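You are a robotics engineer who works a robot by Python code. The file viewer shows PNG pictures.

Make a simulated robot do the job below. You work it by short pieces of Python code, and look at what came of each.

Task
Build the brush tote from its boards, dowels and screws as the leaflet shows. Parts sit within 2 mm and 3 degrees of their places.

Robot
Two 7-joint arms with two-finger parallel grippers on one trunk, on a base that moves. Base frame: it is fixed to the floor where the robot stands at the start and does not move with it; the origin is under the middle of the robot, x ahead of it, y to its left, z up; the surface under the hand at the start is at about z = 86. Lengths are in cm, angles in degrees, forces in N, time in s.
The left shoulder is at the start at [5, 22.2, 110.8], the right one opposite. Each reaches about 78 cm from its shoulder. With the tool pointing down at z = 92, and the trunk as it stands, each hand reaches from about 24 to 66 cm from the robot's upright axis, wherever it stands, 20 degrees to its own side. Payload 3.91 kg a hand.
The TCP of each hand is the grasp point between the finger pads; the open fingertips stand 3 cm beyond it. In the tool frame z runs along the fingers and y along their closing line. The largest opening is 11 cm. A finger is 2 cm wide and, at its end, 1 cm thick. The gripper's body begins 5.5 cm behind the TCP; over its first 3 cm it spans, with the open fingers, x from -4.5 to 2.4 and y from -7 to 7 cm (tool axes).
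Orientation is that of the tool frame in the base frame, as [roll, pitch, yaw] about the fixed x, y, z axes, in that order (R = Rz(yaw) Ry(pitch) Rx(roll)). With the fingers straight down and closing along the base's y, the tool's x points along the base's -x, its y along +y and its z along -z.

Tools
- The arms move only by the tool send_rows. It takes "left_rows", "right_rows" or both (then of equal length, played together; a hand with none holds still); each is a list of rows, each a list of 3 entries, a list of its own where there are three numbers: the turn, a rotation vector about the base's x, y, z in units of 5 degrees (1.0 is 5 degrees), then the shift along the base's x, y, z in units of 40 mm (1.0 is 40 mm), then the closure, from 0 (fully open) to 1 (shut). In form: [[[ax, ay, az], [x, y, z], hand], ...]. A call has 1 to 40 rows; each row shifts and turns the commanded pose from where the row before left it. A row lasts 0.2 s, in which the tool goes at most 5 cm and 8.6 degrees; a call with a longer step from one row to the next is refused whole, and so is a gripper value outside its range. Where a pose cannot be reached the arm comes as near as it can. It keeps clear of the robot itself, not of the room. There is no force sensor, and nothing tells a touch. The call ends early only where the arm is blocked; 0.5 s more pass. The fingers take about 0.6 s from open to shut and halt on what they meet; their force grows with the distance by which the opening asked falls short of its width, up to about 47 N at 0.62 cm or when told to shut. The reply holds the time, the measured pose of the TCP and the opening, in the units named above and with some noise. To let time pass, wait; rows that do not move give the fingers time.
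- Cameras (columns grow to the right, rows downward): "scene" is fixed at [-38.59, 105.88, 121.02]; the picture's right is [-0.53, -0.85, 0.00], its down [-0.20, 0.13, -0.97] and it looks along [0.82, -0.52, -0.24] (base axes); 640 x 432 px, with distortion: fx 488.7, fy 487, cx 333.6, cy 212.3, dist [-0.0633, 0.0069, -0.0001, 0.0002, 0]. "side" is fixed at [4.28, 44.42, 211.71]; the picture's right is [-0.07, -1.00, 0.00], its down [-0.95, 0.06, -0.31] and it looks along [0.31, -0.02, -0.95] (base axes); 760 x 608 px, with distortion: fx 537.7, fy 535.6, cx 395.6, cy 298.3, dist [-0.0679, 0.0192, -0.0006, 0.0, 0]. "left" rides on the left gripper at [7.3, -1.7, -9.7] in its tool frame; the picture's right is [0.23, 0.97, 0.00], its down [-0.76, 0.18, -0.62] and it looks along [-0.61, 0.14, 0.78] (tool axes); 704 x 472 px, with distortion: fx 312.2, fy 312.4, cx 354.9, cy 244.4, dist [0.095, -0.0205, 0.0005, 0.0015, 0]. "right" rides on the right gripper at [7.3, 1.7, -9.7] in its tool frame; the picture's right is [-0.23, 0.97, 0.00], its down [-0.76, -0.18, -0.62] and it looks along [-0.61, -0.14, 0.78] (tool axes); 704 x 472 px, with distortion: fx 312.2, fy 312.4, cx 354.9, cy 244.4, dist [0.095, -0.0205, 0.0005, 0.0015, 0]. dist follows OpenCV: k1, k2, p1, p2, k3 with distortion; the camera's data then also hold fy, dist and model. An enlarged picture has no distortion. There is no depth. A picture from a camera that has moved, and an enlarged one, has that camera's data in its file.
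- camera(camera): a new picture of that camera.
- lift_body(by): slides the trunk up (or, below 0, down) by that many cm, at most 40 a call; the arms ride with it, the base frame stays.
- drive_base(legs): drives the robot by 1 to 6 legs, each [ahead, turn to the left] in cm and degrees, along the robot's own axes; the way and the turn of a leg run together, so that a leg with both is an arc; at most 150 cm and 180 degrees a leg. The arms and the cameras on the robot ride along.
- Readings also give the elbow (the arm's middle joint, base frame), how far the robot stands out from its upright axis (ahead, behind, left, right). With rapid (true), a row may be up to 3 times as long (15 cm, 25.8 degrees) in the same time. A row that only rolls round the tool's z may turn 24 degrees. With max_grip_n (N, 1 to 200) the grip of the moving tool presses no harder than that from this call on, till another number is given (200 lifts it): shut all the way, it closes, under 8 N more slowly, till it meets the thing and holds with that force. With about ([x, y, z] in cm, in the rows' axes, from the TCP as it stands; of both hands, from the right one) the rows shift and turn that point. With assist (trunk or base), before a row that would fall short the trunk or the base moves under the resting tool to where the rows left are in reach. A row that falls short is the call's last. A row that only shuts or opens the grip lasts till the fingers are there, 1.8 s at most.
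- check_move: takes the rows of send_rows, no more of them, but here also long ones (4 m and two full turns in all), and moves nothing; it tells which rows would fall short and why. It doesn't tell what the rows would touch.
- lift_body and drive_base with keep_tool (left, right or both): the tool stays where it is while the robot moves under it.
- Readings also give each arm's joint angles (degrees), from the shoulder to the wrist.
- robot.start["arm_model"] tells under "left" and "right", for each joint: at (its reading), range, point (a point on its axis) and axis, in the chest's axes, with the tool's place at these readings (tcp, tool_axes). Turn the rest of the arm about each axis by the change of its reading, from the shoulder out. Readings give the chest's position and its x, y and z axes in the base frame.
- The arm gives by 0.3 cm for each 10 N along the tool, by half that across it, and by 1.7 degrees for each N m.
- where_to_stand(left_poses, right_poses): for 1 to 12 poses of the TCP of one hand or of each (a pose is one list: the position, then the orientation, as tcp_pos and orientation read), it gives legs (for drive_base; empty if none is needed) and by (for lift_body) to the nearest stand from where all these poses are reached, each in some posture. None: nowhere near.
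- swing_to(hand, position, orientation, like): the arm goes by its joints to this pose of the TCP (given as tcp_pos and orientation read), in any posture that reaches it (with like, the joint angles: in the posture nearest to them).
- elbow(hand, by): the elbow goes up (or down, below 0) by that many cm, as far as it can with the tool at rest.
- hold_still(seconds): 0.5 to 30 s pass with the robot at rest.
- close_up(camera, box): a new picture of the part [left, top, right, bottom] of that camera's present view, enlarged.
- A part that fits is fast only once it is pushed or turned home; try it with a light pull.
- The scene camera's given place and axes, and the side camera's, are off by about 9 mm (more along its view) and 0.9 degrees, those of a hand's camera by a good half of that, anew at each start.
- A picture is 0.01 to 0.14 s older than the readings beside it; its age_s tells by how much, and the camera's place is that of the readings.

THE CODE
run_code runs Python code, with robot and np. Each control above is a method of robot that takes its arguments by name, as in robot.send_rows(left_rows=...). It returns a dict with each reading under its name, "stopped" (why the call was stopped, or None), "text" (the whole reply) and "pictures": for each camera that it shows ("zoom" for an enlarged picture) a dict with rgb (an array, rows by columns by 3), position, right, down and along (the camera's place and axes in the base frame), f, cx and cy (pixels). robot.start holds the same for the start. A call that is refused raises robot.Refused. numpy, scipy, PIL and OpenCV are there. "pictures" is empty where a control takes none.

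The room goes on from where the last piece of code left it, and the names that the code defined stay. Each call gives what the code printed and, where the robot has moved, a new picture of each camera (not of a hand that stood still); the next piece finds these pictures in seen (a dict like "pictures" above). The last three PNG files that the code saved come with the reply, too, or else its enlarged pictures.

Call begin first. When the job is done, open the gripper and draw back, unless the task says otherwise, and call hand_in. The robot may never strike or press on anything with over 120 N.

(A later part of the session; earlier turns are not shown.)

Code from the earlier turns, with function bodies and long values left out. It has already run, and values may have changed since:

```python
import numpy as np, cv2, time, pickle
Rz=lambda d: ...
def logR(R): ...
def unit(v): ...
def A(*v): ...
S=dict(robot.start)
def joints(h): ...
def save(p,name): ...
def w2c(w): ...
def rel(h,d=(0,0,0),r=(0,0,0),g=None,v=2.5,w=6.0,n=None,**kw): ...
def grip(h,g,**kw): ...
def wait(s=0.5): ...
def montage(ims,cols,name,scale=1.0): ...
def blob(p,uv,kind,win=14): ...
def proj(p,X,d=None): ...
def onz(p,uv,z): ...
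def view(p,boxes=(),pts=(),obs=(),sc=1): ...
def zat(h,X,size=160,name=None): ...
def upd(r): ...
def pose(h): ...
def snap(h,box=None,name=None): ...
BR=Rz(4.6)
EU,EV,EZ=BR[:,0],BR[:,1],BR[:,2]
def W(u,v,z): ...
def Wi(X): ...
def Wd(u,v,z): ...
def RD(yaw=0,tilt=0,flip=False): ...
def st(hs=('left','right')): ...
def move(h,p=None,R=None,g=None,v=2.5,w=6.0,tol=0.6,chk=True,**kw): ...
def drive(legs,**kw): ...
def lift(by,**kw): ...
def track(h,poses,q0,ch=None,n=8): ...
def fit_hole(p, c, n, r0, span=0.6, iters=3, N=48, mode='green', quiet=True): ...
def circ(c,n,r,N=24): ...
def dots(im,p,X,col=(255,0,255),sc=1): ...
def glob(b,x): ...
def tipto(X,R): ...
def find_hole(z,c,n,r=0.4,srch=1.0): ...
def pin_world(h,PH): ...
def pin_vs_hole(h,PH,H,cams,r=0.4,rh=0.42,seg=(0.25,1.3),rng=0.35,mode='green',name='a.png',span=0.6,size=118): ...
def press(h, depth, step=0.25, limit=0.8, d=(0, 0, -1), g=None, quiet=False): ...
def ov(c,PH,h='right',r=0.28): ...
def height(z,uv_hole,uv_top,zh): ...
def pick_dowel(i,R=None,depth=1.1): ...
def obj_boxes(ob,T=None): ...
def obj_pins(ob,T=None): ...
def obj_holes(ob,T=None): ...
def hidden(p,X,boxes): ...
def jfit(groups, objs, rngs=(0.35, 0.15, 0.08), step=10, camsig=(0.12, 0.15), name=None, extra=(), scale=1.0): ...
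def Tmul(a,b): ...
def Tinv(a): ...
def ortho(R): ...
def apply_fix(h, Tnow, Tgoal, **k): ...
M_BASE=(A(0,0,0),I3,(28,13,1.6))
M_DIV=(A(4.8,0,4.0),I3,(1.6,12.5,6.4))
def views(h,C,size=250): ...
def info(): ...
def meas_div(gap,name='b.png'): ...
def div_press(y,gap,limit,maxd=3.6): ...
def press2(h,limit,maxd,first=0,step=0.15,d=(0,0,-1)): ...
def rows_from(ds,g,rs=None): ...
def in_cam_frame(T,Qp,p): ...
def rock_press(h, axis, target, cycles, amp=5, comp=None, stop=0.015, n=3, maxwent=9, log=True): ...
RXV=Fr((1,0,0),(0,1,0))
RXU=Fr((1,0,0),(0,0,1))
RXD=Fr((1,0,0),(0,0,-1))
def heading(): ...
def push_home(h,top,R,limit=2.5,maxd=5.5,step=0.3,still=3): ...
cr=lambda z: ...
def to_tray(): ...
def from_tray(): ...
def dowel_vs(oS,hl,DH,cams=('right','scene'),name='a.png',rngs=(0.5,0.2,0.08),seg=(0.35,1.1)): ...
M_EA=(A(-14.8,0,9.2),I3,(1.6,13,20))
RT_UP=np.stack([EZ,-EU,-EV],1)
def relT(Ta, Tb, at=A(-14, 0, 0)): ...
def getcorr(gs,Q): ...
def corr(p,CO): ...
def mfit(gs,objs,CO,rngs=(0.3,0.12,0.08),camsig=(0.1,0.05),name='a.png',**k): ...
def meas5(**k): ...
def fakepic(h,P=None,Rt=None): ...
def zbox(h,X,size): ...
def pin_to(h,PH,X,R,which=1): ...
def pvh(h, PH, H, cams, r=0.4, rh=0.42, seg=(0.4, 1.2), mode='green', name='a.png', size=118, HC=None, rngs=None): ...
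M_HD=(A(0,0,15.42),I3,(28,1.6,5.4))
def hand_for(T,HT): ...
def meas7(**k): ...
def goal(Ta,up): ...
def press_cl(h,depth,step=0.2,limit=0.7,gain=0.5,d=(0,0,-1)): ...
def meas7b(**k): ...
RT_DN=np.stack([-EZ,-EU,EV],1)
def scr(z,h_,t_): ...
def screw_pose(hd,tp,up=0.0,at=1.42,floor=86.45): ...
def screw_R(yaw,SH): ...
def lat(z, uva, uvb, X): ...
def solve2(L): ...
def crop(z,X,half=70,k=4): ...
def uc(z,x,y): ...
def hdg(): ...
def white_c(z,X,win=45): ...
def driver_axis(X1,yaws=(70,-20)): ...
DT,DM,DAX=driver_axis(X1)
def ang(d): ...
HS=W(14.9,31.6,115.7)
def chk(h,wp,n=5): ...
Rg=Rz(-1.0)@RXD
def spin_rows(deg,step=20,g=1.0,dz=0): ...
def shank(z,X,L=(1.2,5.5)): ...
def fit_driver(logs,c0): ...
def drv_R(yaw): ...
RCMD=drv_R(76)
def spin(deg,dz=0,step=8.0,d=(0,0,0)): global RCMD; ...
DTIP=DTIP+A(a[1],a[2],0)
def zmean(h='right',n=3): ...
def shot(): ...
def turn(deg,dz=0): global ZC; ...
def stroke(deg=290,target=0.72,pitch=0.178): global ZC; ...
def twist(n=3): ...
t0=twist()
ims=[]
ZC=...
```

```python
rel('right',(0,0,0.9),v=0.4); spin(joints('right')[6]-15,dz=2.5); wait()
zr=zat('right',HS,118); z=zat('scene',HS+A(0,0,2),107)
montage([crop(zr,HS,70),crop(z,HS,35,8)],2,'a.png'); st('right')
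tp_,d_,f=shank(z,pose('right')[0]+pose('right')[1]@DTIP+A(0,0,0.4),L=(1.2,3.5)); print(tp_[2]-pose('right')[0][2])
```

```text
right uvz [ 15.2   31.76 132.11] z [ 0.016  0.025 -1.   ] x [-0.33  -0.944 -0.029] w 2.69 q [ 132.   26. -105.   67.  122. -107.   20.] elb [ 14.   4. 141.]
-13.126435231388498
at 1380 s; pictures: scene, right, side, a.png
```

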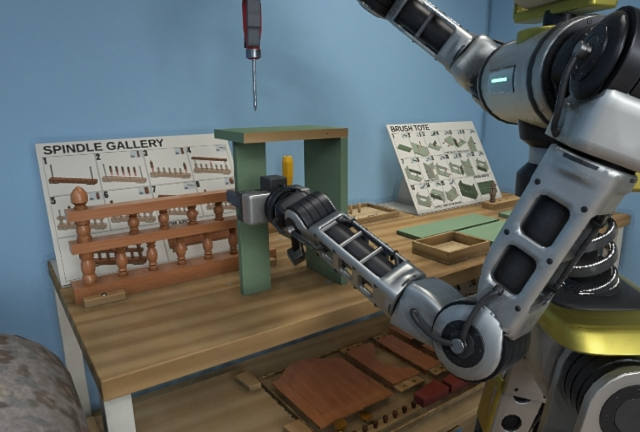

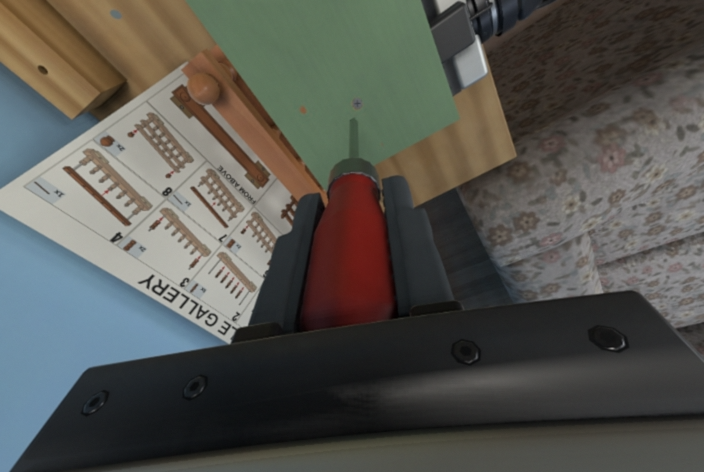

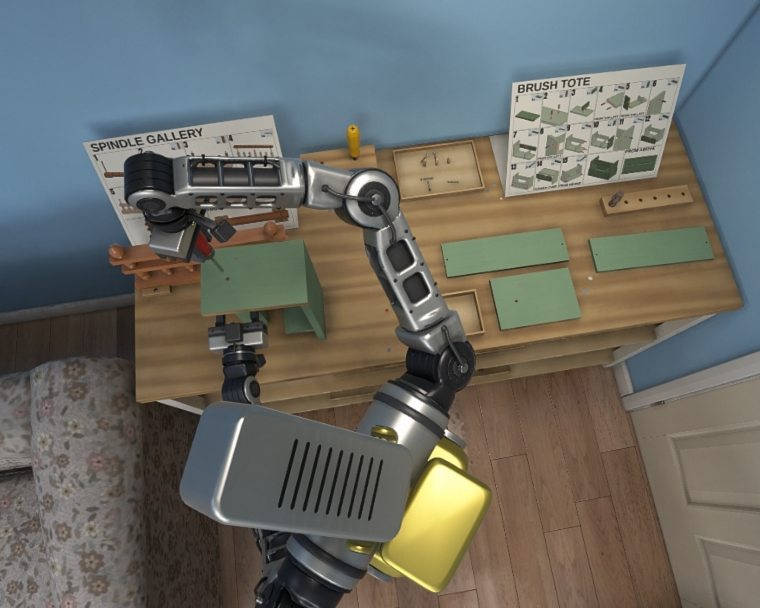

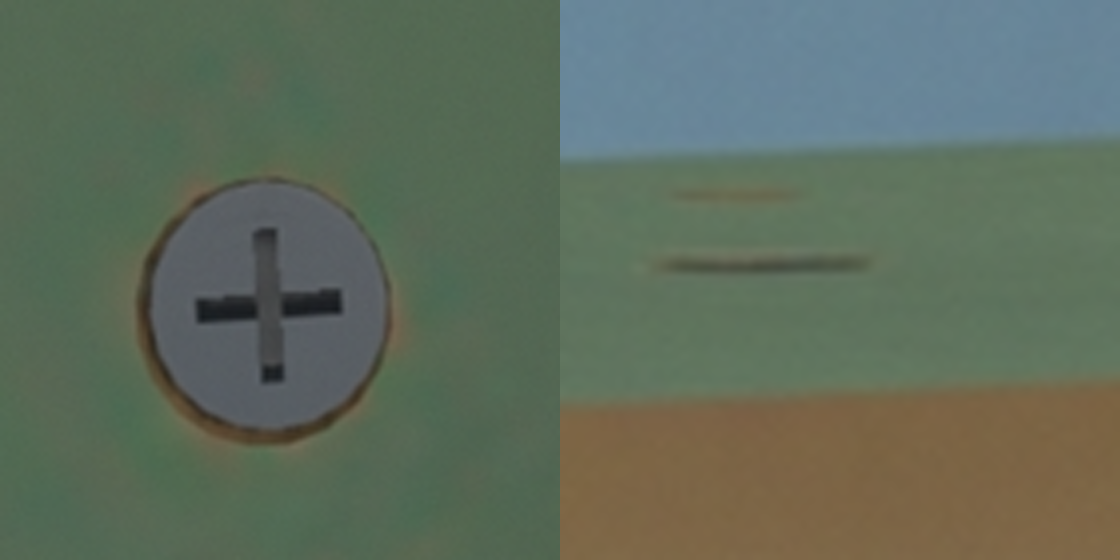

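```python
grip('left',w2c(7.6)); rel('left',-EU*11,v=1.5)
move('left',W(0,42,106),RXV,v=2.5); move('left',W(-3,48,112),Rz(15)@RXV,v=2.5)
DTIP=DTIP-A(0,0,0.45)
for p_,R_ in [(W(18,12,134.5),RD(76,5)),(W(22,7,126),RD(70,10)),(W(27,-2,115),RD(60,10)),(W(33,-22,112),RD(50,8))]: move('right',p_,R_,v=2.5)
st('right'); a=Wi(pose('right')[0])-A(-28.5,6,0); print(A(-28.5,6,0)+Rz(33)@a)
```

```text
right uvz [ 33.18 -21.95 112.22] z [ 0.096  0.109 -0.989] x [-0.638 -0.756 -0.146] w 2.69 q [  96.  118.  -77.   88.   91. -100.  -30.] elb [  5. -31. 122.]
[ 38.45   16.148 112.224]
at 1396 s; pictures: scene, right, left, side
```

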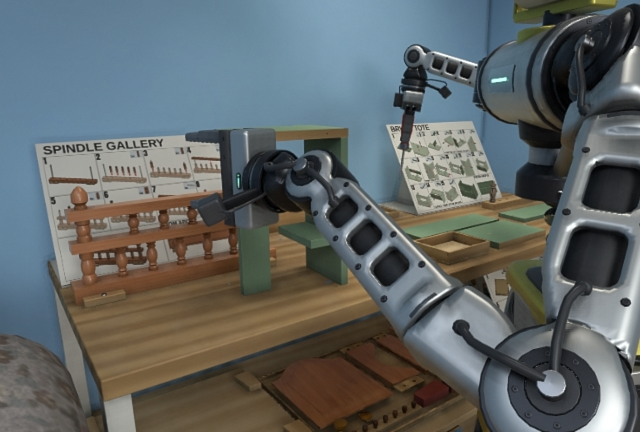

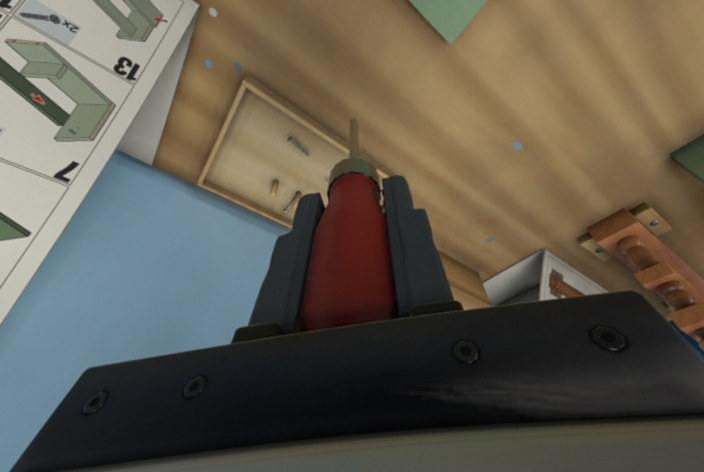

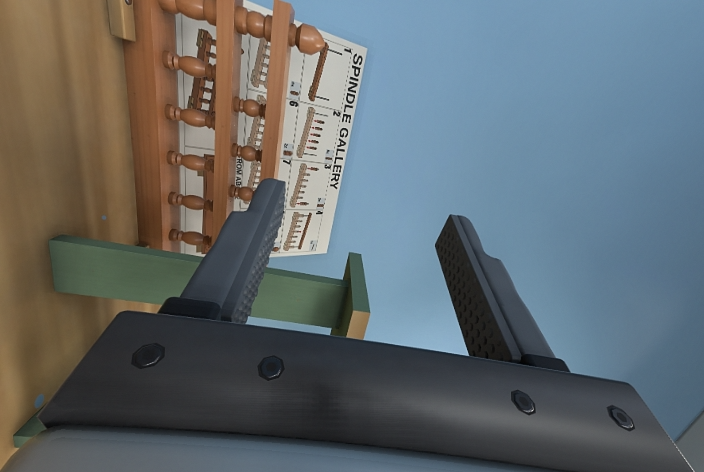

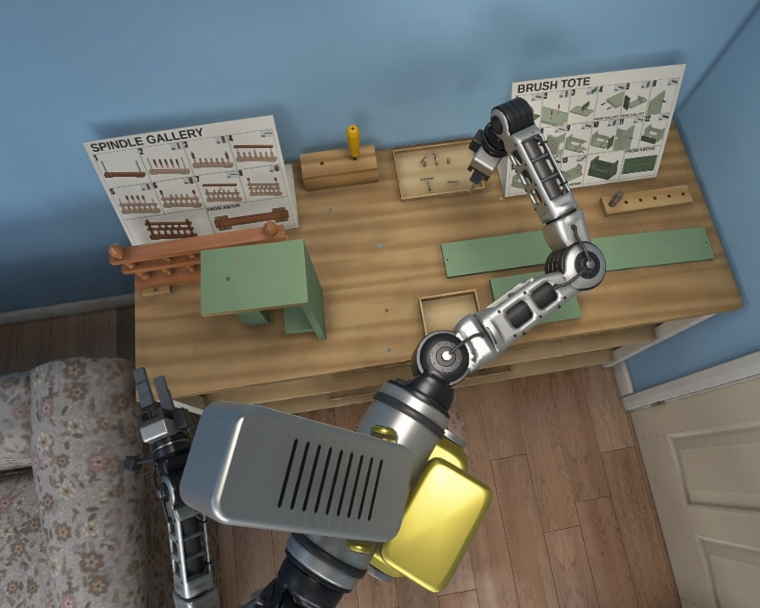

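```python
move('right',W(27,-29,112),RD(50,5),v=2.5)
drive([[0,83-hdg()]]); st('right')
DHOLE=W(52.15,12.55,92.8); RCMD=drv_R(92)
move('right',DHOLE+Wd(-4,-1,4)-RCMD@DTIP,RCMD,v=2)
move('right',DHOLE+A(0,0,2.0)-RCMD@DTIP,RCMD,v=1); wait()
zr=zat('right',DHOLE+A(0,0,1),118); tip=pin_world('right',[DTIP,DTIP])[0]
hf=find_hole(zr,DHOLE,EZ,0.45,0.6) ; hf2=fit_hole(zr,onz(zr,blob(zr,proj(zr,DHOLE)[0],'dark',60),92.8)[0],EZ,0.45,mode='lum'); print(Wi(hf2[0]),hf2[1:])
im=view(zr,pts=[tip,A(tip[0],tip[1],92.8)]); dots(im,zr,circ(hf2[0],EZ,hf2[1],40),(255,255,0)); save(im,'a.png'); st('right')
```

```text
robot [-28.6   5.9 123.4] 83.5 None
right uvz [ 37.1    6.98 111.84] z [ 0.006  0.082 -0.997] x [-0.123 -0.989 -0.082] w 2.69 q [ 88. 132. -76.  92.  95. -99. -38.] elb [ 15. -13. 124.]
[52.    12.384 92.8  ] (np.float64(0.5540323310086464), 0.0002652807195692164, 1.0)
right uvz [ 52.03  12.75 108.21] z [ 0.012  0.026 -1.   ] x [ 0.036 -0.999 -0.025] w 2.69 q [ 80.  92. -63.  26.  76. -97. -75.] elb [ 24.   6. 124.]
at 1404 s; pictures: scene, right, left, side, a.png
```

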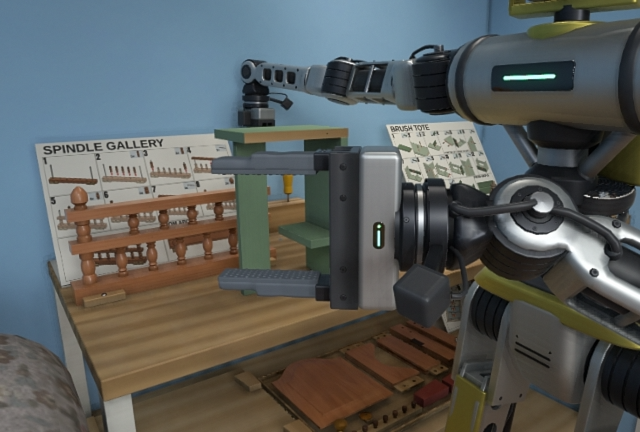

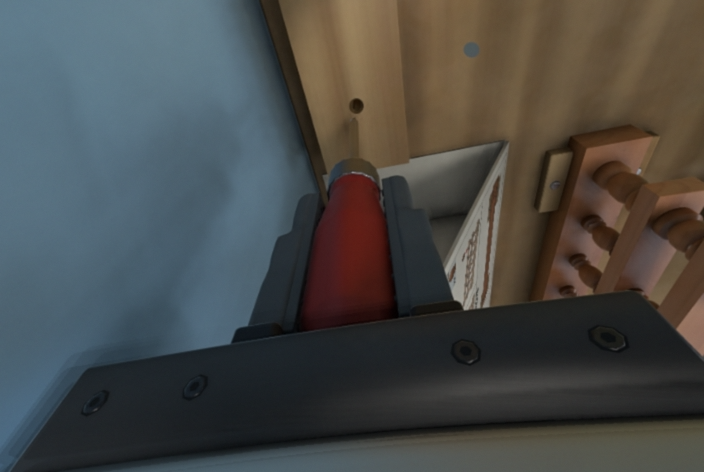

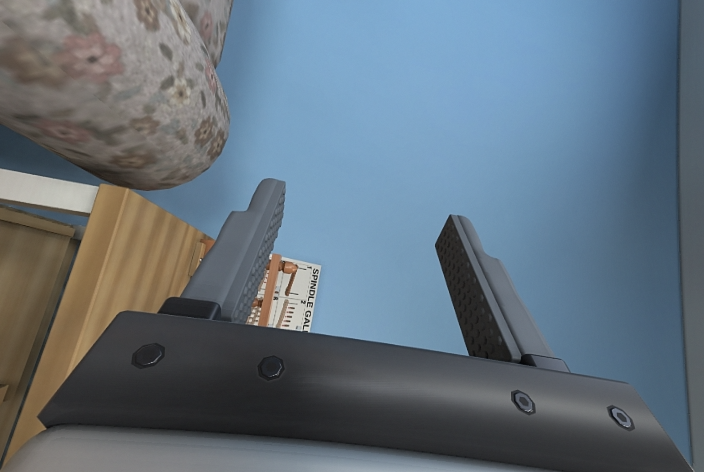

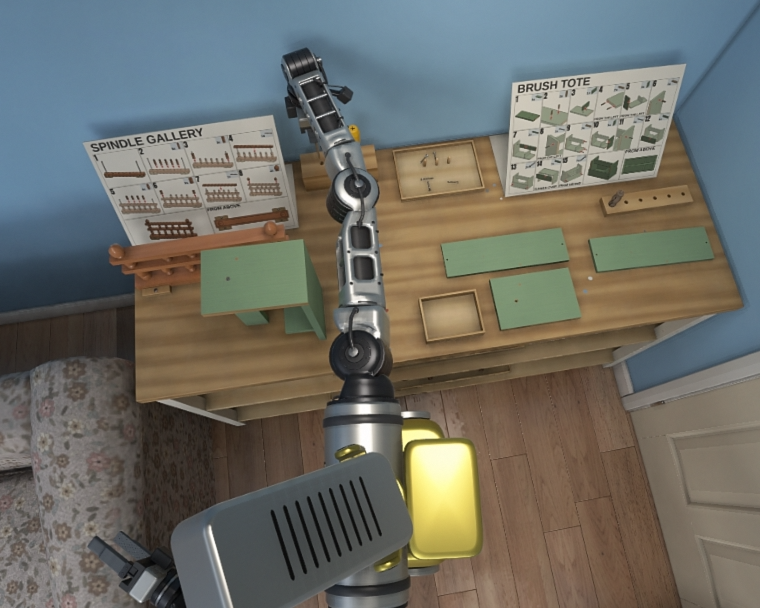

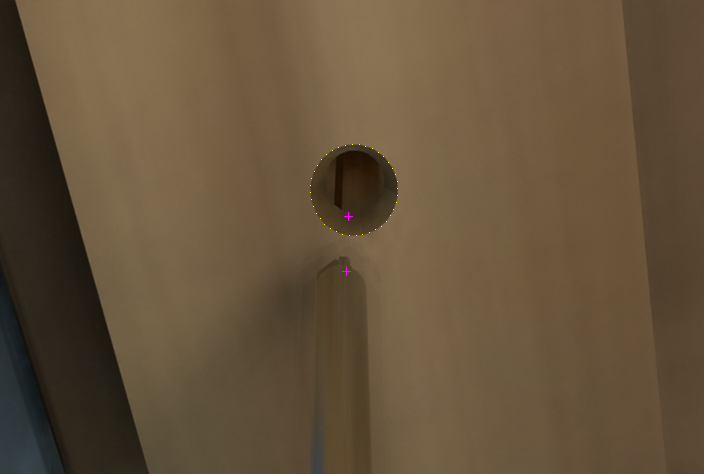

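```python
tr=onz(zr,(342,263),tip[2])[0]; s=hf2[0]-tr; print(BR.T@s)
rel('right',(s[0],s[1],-1.2),v=0.6); snap('right')
done,lag=press('right',5.8,step=0.6,limit=0.3)
if lag<0.3: done,lag=press('right',1.6,step=0.15,limit=0.18)
print(Wi(pose('right')[0]))
assert pose('right')[0][2]<100.9
grip('right',w2c(5.5)); rel('right',(0,0,9.8),v=1.5); wait(); save(zat('right',DT-A(0,0,4),260),'a.png')
```

```text
[-0.165 -0.191 -2.002]
press (sent,lag): [(0.6, -0.12), (1.2, 0.04), (1.8, 0.13), (2.4, 0.25), (3.0, 0.02), (3.6, 0.11), (4.2, 0.06), (4.8, -0.06), (5.4, -0.01), (5.8, 0.05)] side [ 0.06 -0.18  0.  ]
press (sent,lag): [(0.15, 0.03), (0.3, -0.06), (0.45, -0.05), (0.6, -0.02), (0.75, -0.02), (0.9, -0.09), (1.05, -0.05), (1.2, 0.15), (1.35, 0.27)] side [-0.08  0.03  0.  ]
[ 51.847  12.421 100.221]
at 1420 s; pictures: scene, right, side, a.png
```

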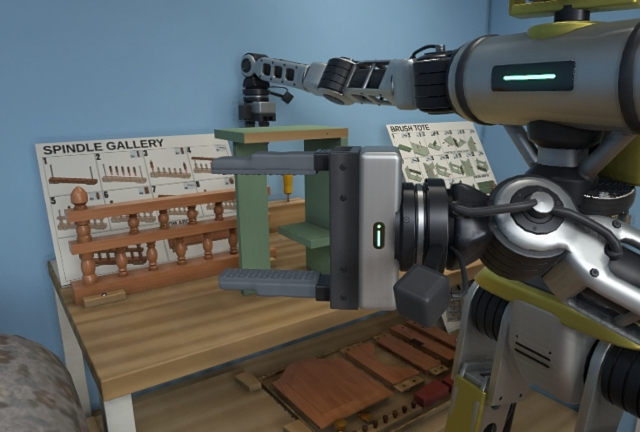

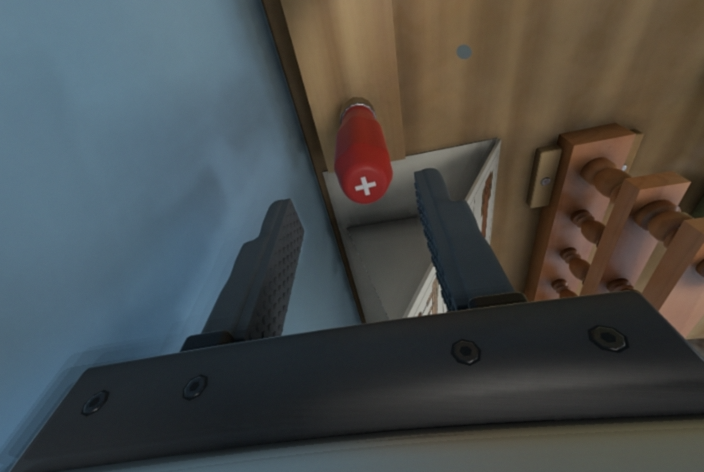

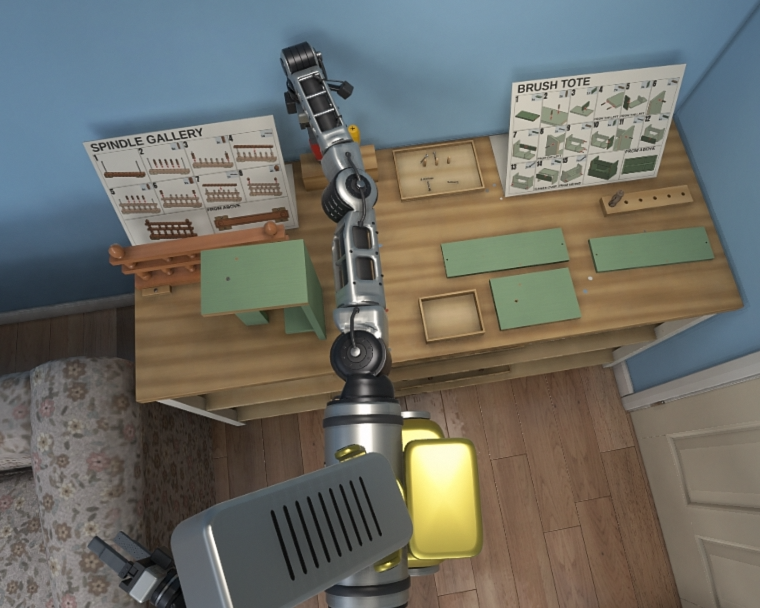

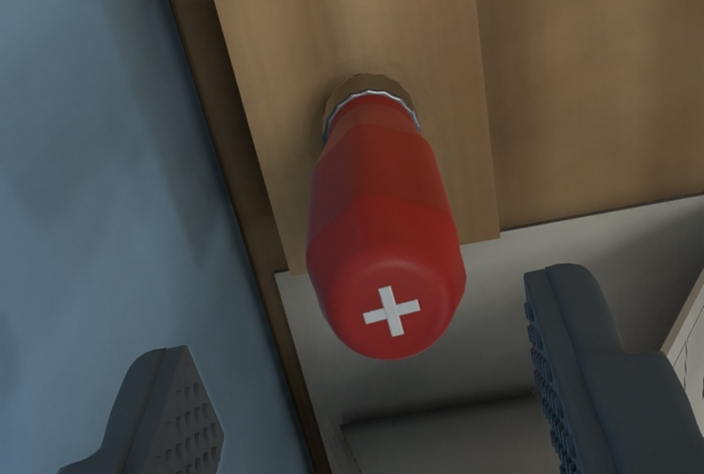

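```python
move('right',W(38,6,113),RD(80,5),v=2.5)
drive([[0,50-hdg()]]); st()
move('left',W(0,42,106),RXV,v=2.5,g=w2c(4.5)); move('left',W(2,30,104),RXD,v=2.5)
drive([[0,33-hdg()]],keep_tool='left'); lift(-5,keep_tool='left'); st()
wl=[(W(2,17.8,104.2),RXD),(W(12.6,17.8,104.2),RXD),(W(12.6,19,108),RXD),(W(12.5,23,108),RXV),(W(12.5,24.5,106),RXU),(W(12.5,24.5,97.8),RXU)]
print(track('left',wl,joints('left'))); chk('left',wl)
```

```text
robot [-28.5   5.9 123.4] 50.199999999999996 None
left uvz [ -2.95  47.89 111.84] z [ 0.964  0.265 -0.   ] x [-0.265  0.964  0.   ] w 7.59 q [ 23.  38. -38. 125.   6. -30. -52.] elb [-48.  43. 102.]
right uvz [ 27.1  -30.71 112.93] z [ 0.061  0.072 -0.996] x [-0.688 -0.72  -0.094] w 5.49 q [ 84. 132. -74.  88.  97. -98. -38.] elb [ -2. -34. 126.]
robot [-28.5   5.9 123.4] 32.699999999999996 None
chest [-28.5   5.9 118.7] None
left uvz [  2.09  29.92 104.03] z [ 1.    -0.005  0.006] x [ 0.006 -0.004 -1.   ] w 4.48 q [-12.   7. -25. 138.  13. -35. -10.] elb [-41.  27.  89.]
right uvz [ 13.76 -45.66 108.07] z [ 0.079  0.051 -0.996] x [-0.871 -0.483 -0.094] w 5.49 q [ 84. 132. -74.  88.  97. -98. -39.] elb [-15. -40. 121.]
[(5, [-24, -7, -47, 135, -20, -30, -5]), (11, [2, -10, -48, 116, -27, -36, 18]), (15, [17, -3, -53, 120, -26, -49, 30]), (22, [49, 19, -75, 122, -24, -61, -21]), (22, [72, 23, -100, 120, -25, -67, -84]), (24, [56, 23, -98, 111, -42, -60, -81])]
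every row is in reach
at 1434 s; pictures: scene, right, left, side
```

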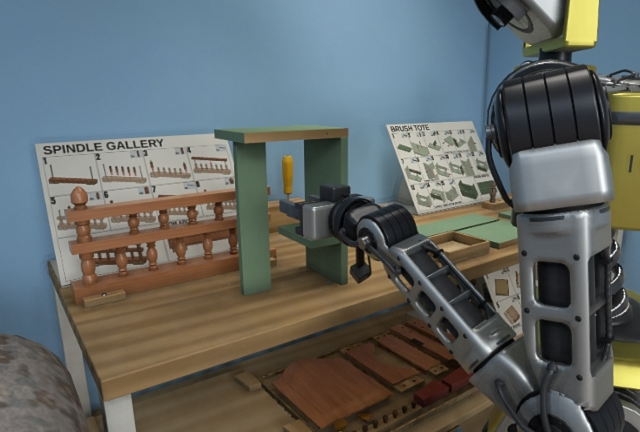

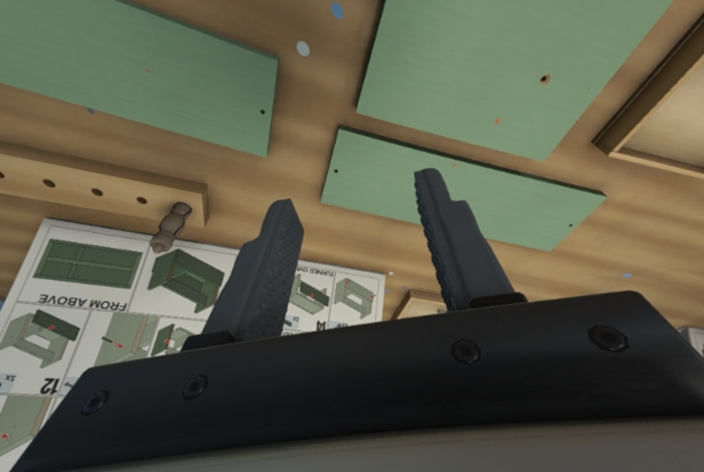

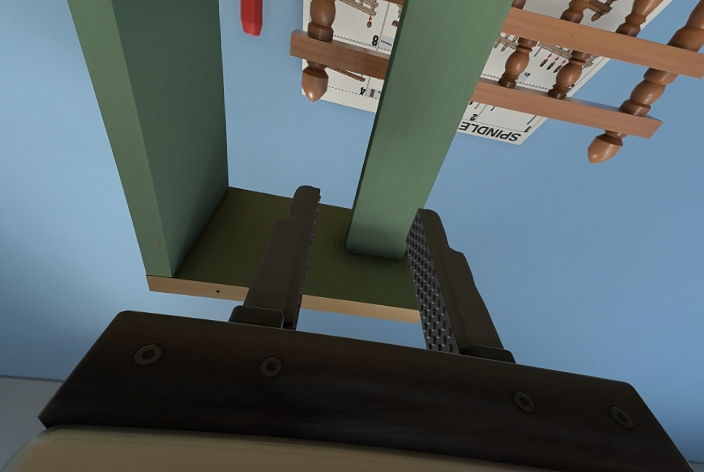

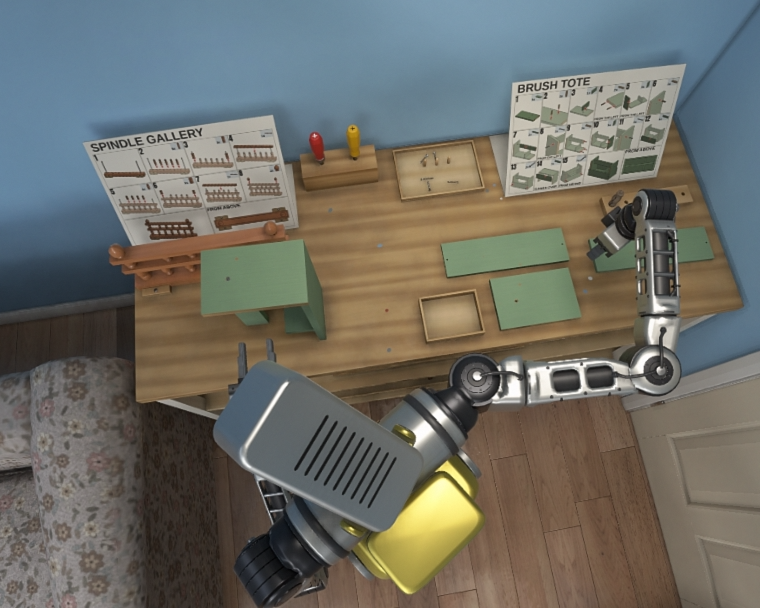

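```python
pr_=snap('right'); ims=[snap('right',box=[x-59,y-40,x+59,y+40]) for x,y in((263,112),(336,171),(570,225),(545,79))]
montage(ims,2,'b.png')
move('left',W(2.5,17.8,104.2),RXD,v=2); wait()
oA=dict(T=(W(14.4,17.7,100.15),Rz(-2.5)@RT_DN),boxes=[M_EA,M_BASE,M_DIV,M_HD],sig=A(.5,.5,.3,.2,.2,2))
p=snap('left'); Ts,Q=jfit([[p]],[oA],rngs=(0.7,0.3,0.12,0.08),camsig=(0.01,0.01),name='a.png'); TA=Ts[0]; print(Wi(TA[0]),BR.T@logR(TA[1]@RT_DN.T))
```

```text
jfit edges 246 pins 0 holes 0 med 0.017 inl 0.92
[ 14.449  17.791 100.076] [ 0.198  0.104 -1.967]
at 1438 s; pictures: scene, left, side, b.png, a.png
```

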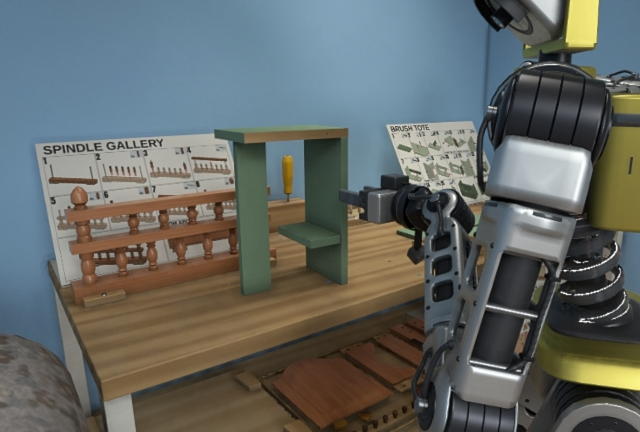

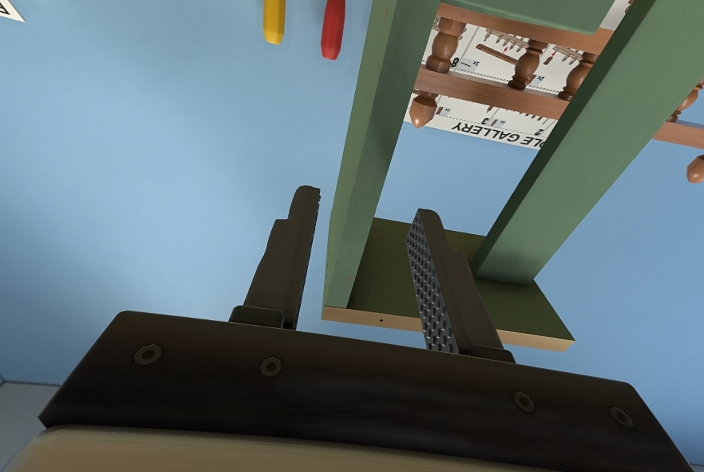

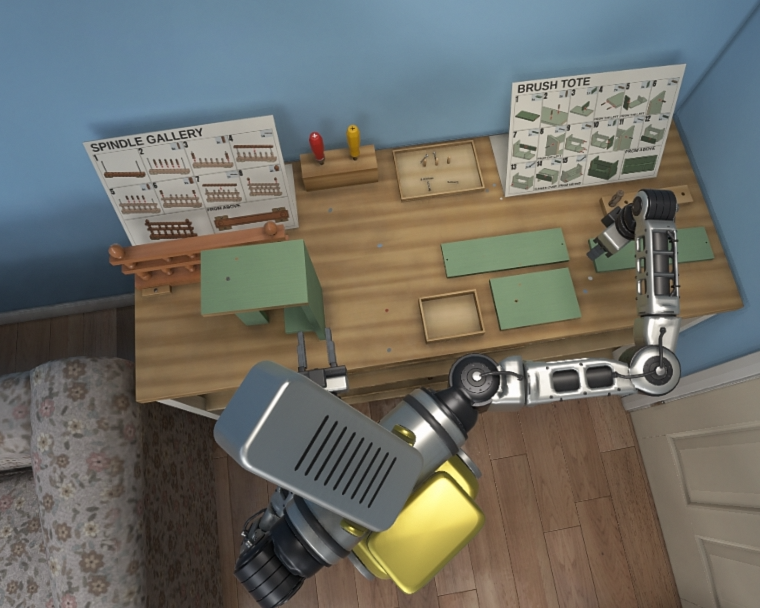

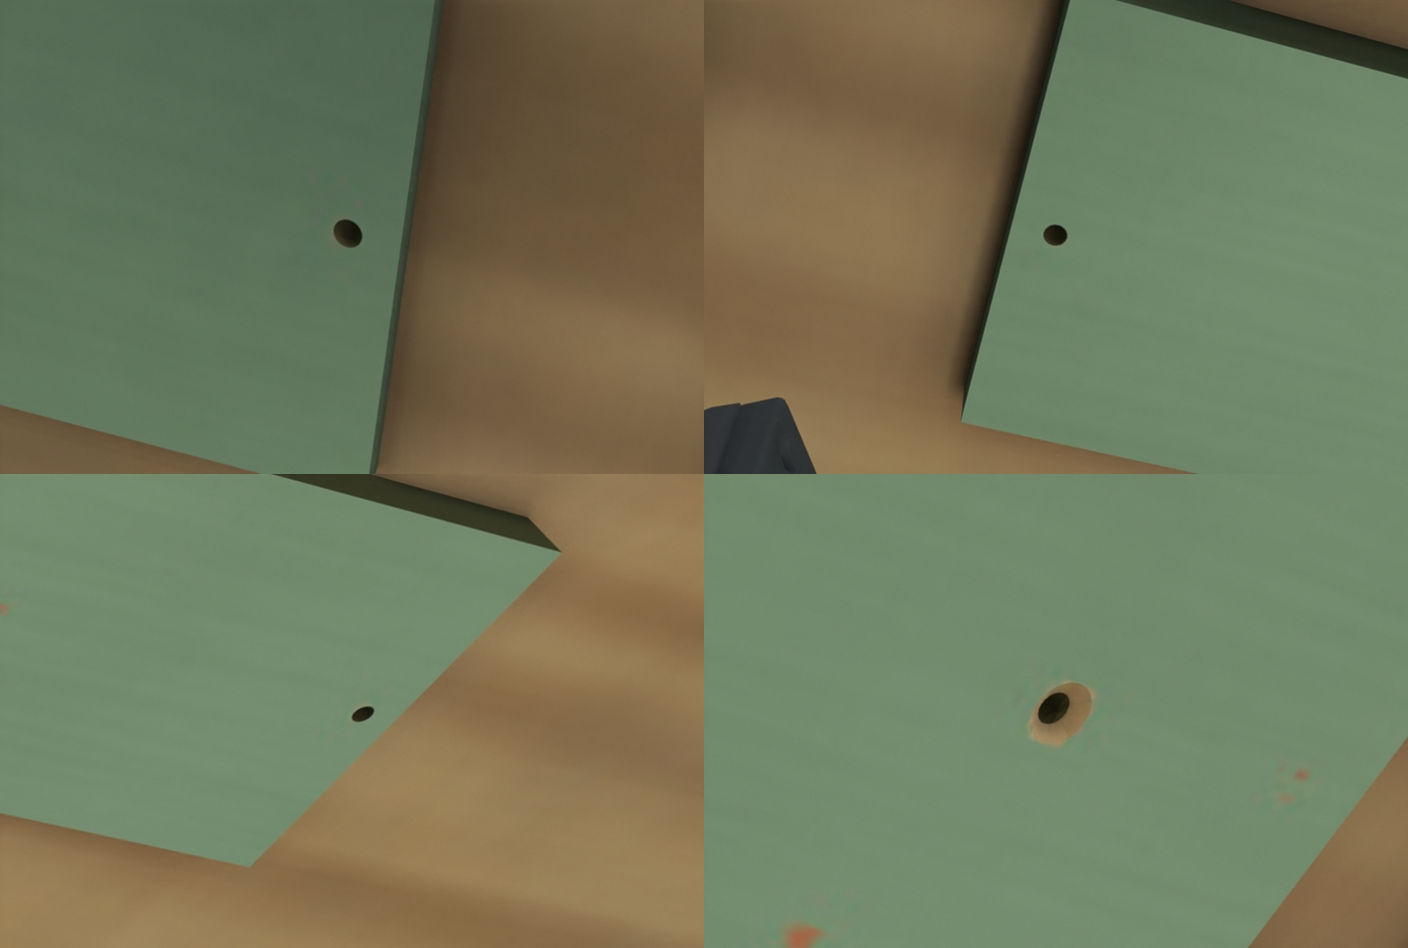

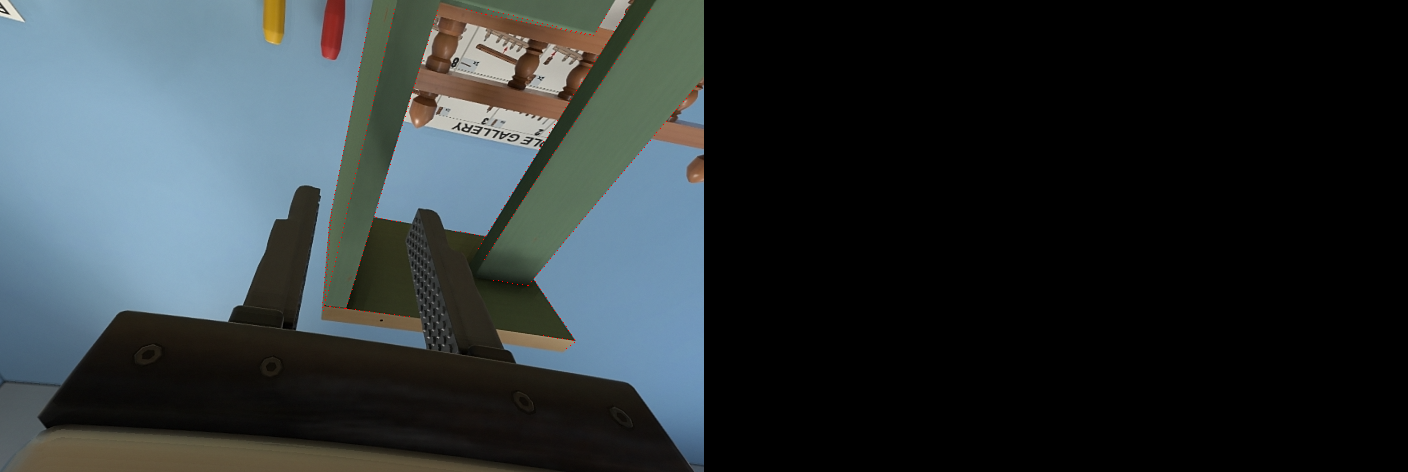

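```python
TA=(TA[0],Rz(-2.0)@RT_DN)
Rg=Rz(-2.0)@RXD; Pg=glob(TA,A(-4,2.3,0))
move('left',Pg-Rg[:,2]*6,Rg,v=1.5); move('left',Pg,Rg,v=1.2)
grip('left',w2c(2.2)); print(grip('left',1.0,max_grip_n=200)); wait(); snap('left')
HLA=Tmul(Tinv(pose('left')),TA)
rel('left',(0,0,3.5),v=0.7)
move('left',W(12.5,22,108),RXV,v=1.2,w=4)
move('left',W(12.5,23,106),RXU,v=1.2,w=4)
move('left',W(12.5,22,98.9),RXU,v=1); wait()
done,lag=press('left',2.0,step=0.2,limit=0.2); wait(); st('left')
rel('left',(0,0,lag-0.05),n=1); wait(); snap('left')
TA=Tmul(pose('left'),HLA); print(Wi(TA[0]),BR.T@logR(TA[1]@RT_UP.T))
assert pose('left')[0][2]<98.2
grip('left',w2c(4.5)); rel('left',-EU*10,v=1.5)
```

```text
1.56
press (sent,lag): [(0.2, -0.09), (0.4, 0.21)] side [ 0.07 -0.08  0.  ]
left uvz [12.43 21.98 98.84] z [ 1.    -0.006  0.002] x [-0.002 -0.003  1.   ] w 1.56 q [  76.   13. -118.  112.  -32.  -75.  -67.] elb [-15.  47. 111.]
[ 14.752  21.984 102.739] [ 0.247 -0.151 -0.08 ]
Traceback (most recent call last):
  File "code190", line 13, in <module>
    assert pose('left')[0][2]<98.2
           ^^^^^^^^^^^^^^^^^^^^^^^
AssertionError
at 1460 s; pictures: scene, left, side
```

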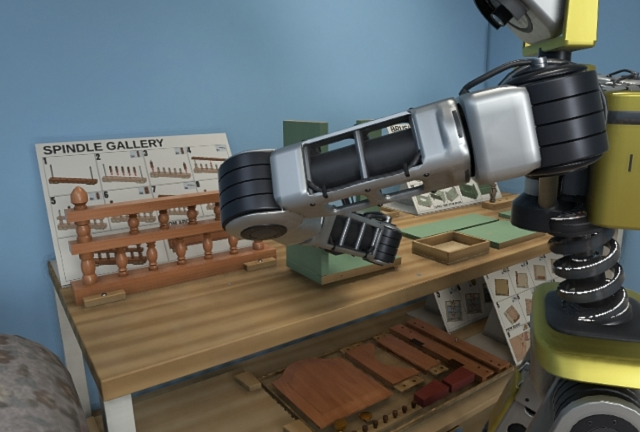

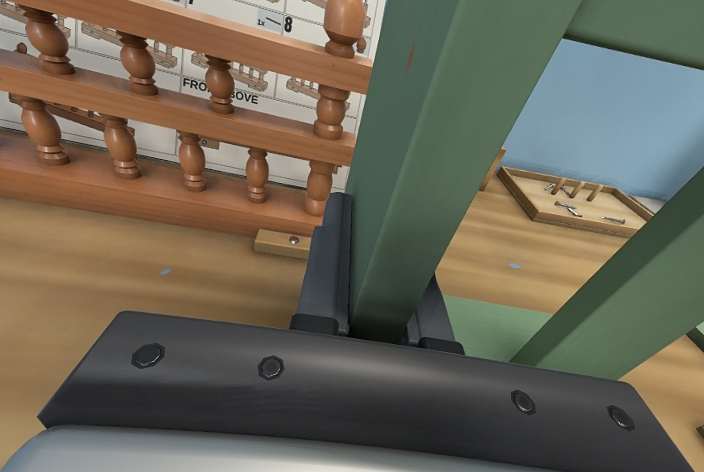

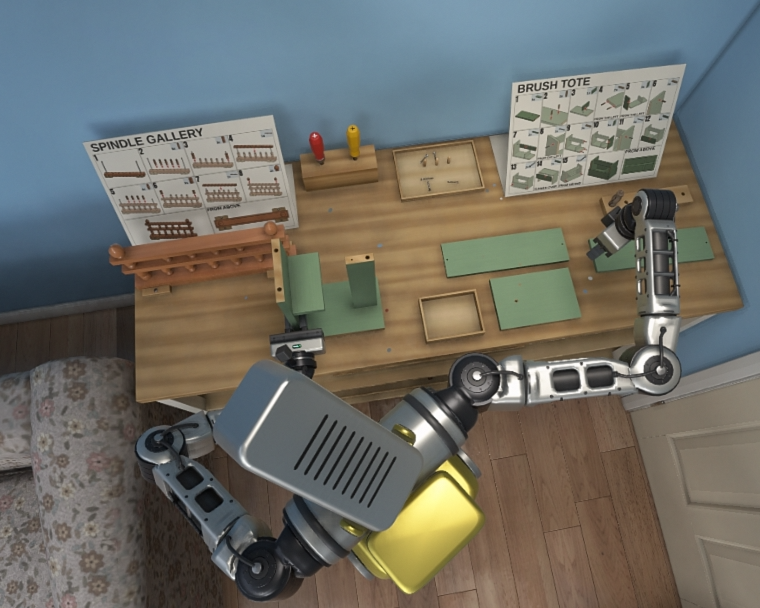

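```python
def touch(h,maxd,step=0.2,limit=0.22,keep=0.05,d=(0,0,-1)):
    d=unit(d); Ps=zmean(h,2); done=0; lag=0
    while done<maxd:
        r=rel(h,d*step,n=1); done+=step; lag=done-(pose(h)[0]-Ps)@d
        if lag>limit:
            lag=done-(zmean(h,3)-Ps)@d
            if lag>limit: break
    print('touch: sent %.2f lag %.2f'%(done,lag))
    if lag>limit: rel(h,-d*(lag-keep),n=1); wait()
    return lag>limit
ok=touch('left',2.0); snap('left'); st('left')
TA=Tmul(pose('left'),HLA); print(Wi(TA[0]),BR.T@logR(TA[1]@RT_UP.T))
assert ok and pose('left')[0][2]<98.2
grip('left',w2c(4.5)); rel('left',-EU*9,v=1.5)
move('left',W(3,34,102),RXU,v=2.5)
wr=[(W(22,-14,118),RD(100,0)),(W(18,2,124),RD(150,0)),(W(14.7,22,123),RD(180,0)),(W(14.7,22,114),RD(180,0)),(W(14.7,18,115.5),RD(90,0)),(W(14.7,14,115.5),RD(0,0))]
print(track('right',wr,joints('right'))); chk('right',wr)
```

```text
touch: sent 1.40 lag 0.32
left uvz [12.33 21.99 97.76] z [ 1.    -0.002  0.006] x [-0.006  0.006  1.   ] w 1.56 q [  76.   13. -119.  111.  -33.  -76.  -65.] elb [-15.  47. 110.]
[ 14.679  21.957 101.684] [-0.299 -0.395 -0.154]
[(11, [13, 112, 5, 104, 116, -102, -52]), (14, [-17, 133, 40, 100, 133, -97, -83]), (-1, [-55, 147, 84, 79, 120, -103, -90]), (-1, [-63, 147, 80, 90, 114, -93, -86]), (-1, [-52, 147, 70, 96, 121, -89, 0]), (0, [-43, 142, 61, 103, 125, -85, 87])]
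right hand would fall short: row 14, 15, 16, 17, 18, 19, 20, 21, 22, 23, 24 (row 14: joint 2 at its end (1 is at the shoulder); short by 1.5 cm and 2.0 degrees; another posture of the arm reaches the last pose; with assist the robot looks for a place from which the rows are in reach)
at 1469 s; pictures: scene, left, side, 2112_zoom.png, 2113_zoom.png, 2114_zoom.png
```

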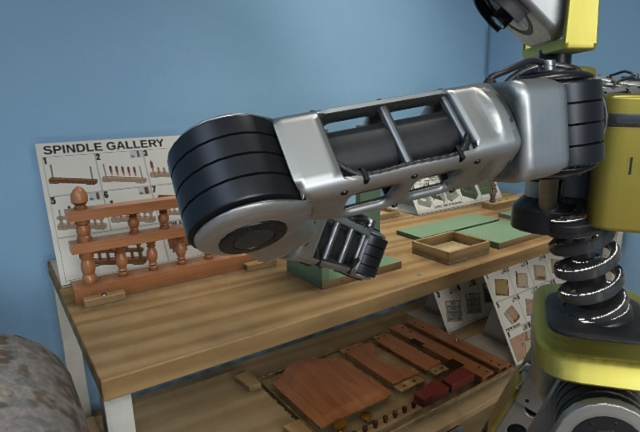

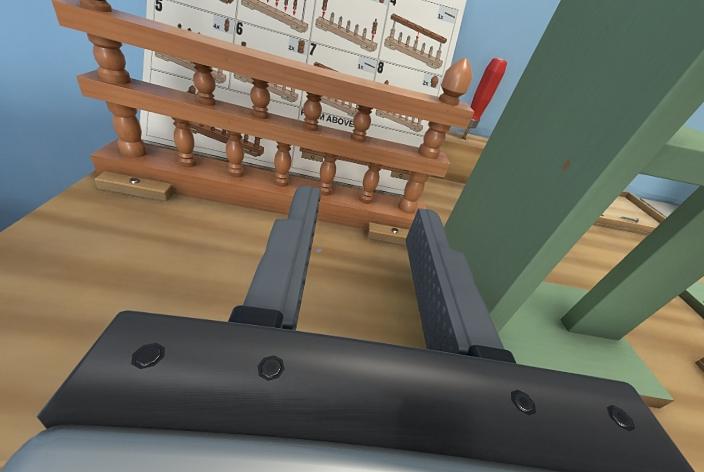

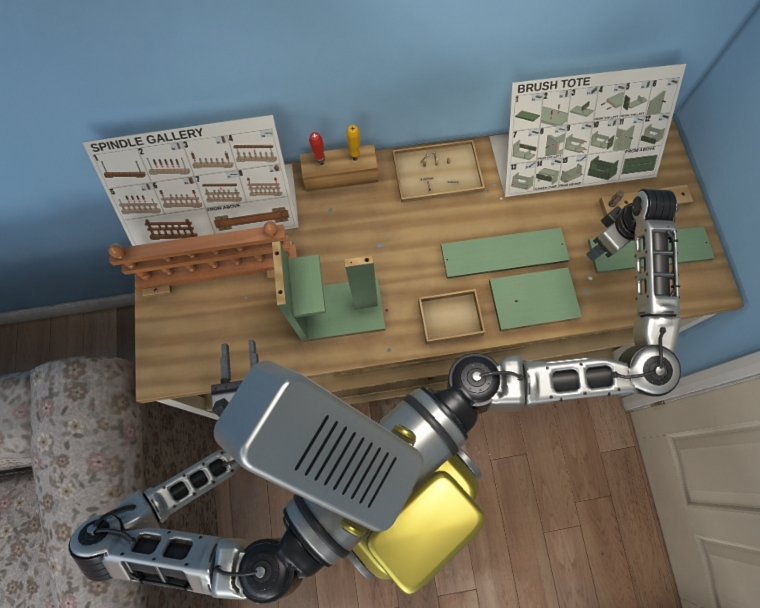

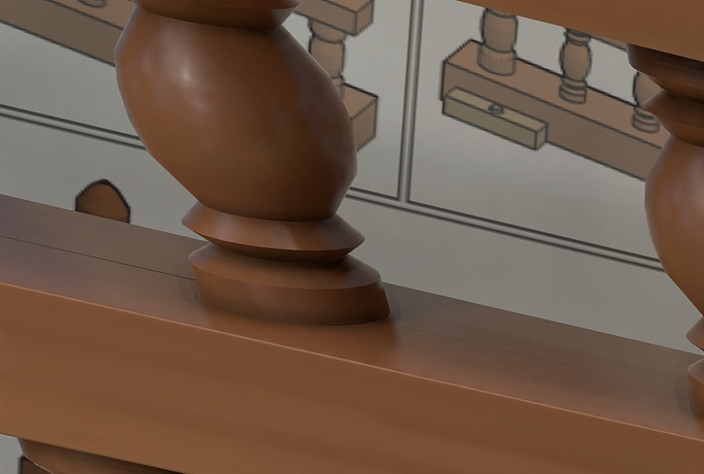

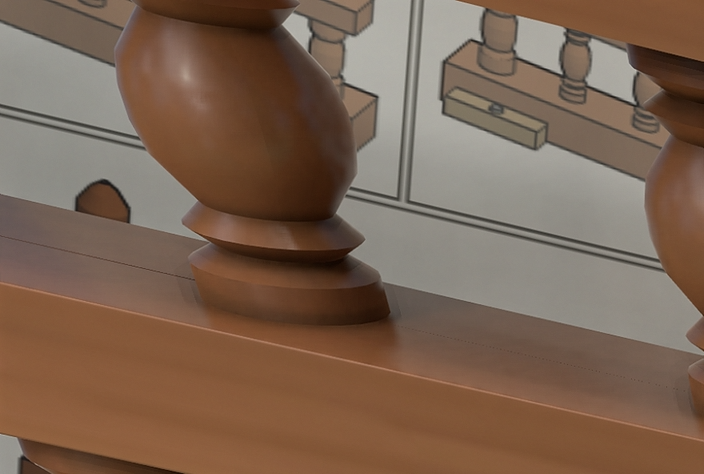

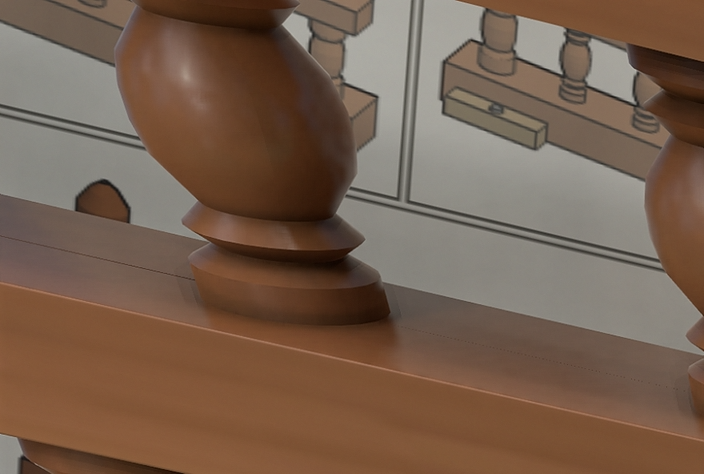

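```python
def blank(): save(np.zeros((8,8,3)),'c.png')
move('left',W(4,40,106),Rz(5)@RXU,v=2.5)
drive([[0,45-hdg()]])
move('right',W(26,-24,106),RD(50,10),v=2.5)
r=upd(robot.elbow(hand='right',by=-14)); st()
wr=[(W(25,-4,112),RD(70,10)),(W(22,3,123),RD(110,5)),(W(18,14,124),RD(150,0)),(W(14.7,22,123),RD(180,0)),(W(14.7,22,114),RD(180,0)),(W(14.7,18,115.5),RD(90,0)),(W(14.7,14,115.5),RD(0,0))]
print(track('right',wr,joints('right'))); chk('right',wr)
```

```text
robot [-28.5   6.  118.4] 45.199999999999996 None
left uvz [ -4.01  46.38 105.93] z [0.956 0.293 0.   ] x [-0.001  0.002  1.   ] w 4.51 q [  91.   55. -121.  133.  -37.  -56.  -63.] elb [-44.  55. 117.]
right uvz [ 26.04 -23.93 105.94] z [ 0.108  0.134 -0.985] x [-0.635 -0.753 -0.172] w 5.49 q [ 126.  124.  -90.  103.   81. -114.  -27.] elb [  0. -33. 109.]
[(6, [86, 100, -62, 114, 103, -102, -8]), (-1, [144, 74, -107, 101, 116, -115, -32]), (-1, [140, 53, -108, 97, 122, -109, -61]), (7, [133, 40, -105, 91, 123, -103, -84]), (13, [124, 45, -106, 102, 115, -94, -80]), (19, [129, 52, -108, 108, 117, -96, 9]), (16, [132, 59, -108, 114, 117, -99, 99])]
every row is in reach
at 1476 s; pictures: scene, right, left, side
```

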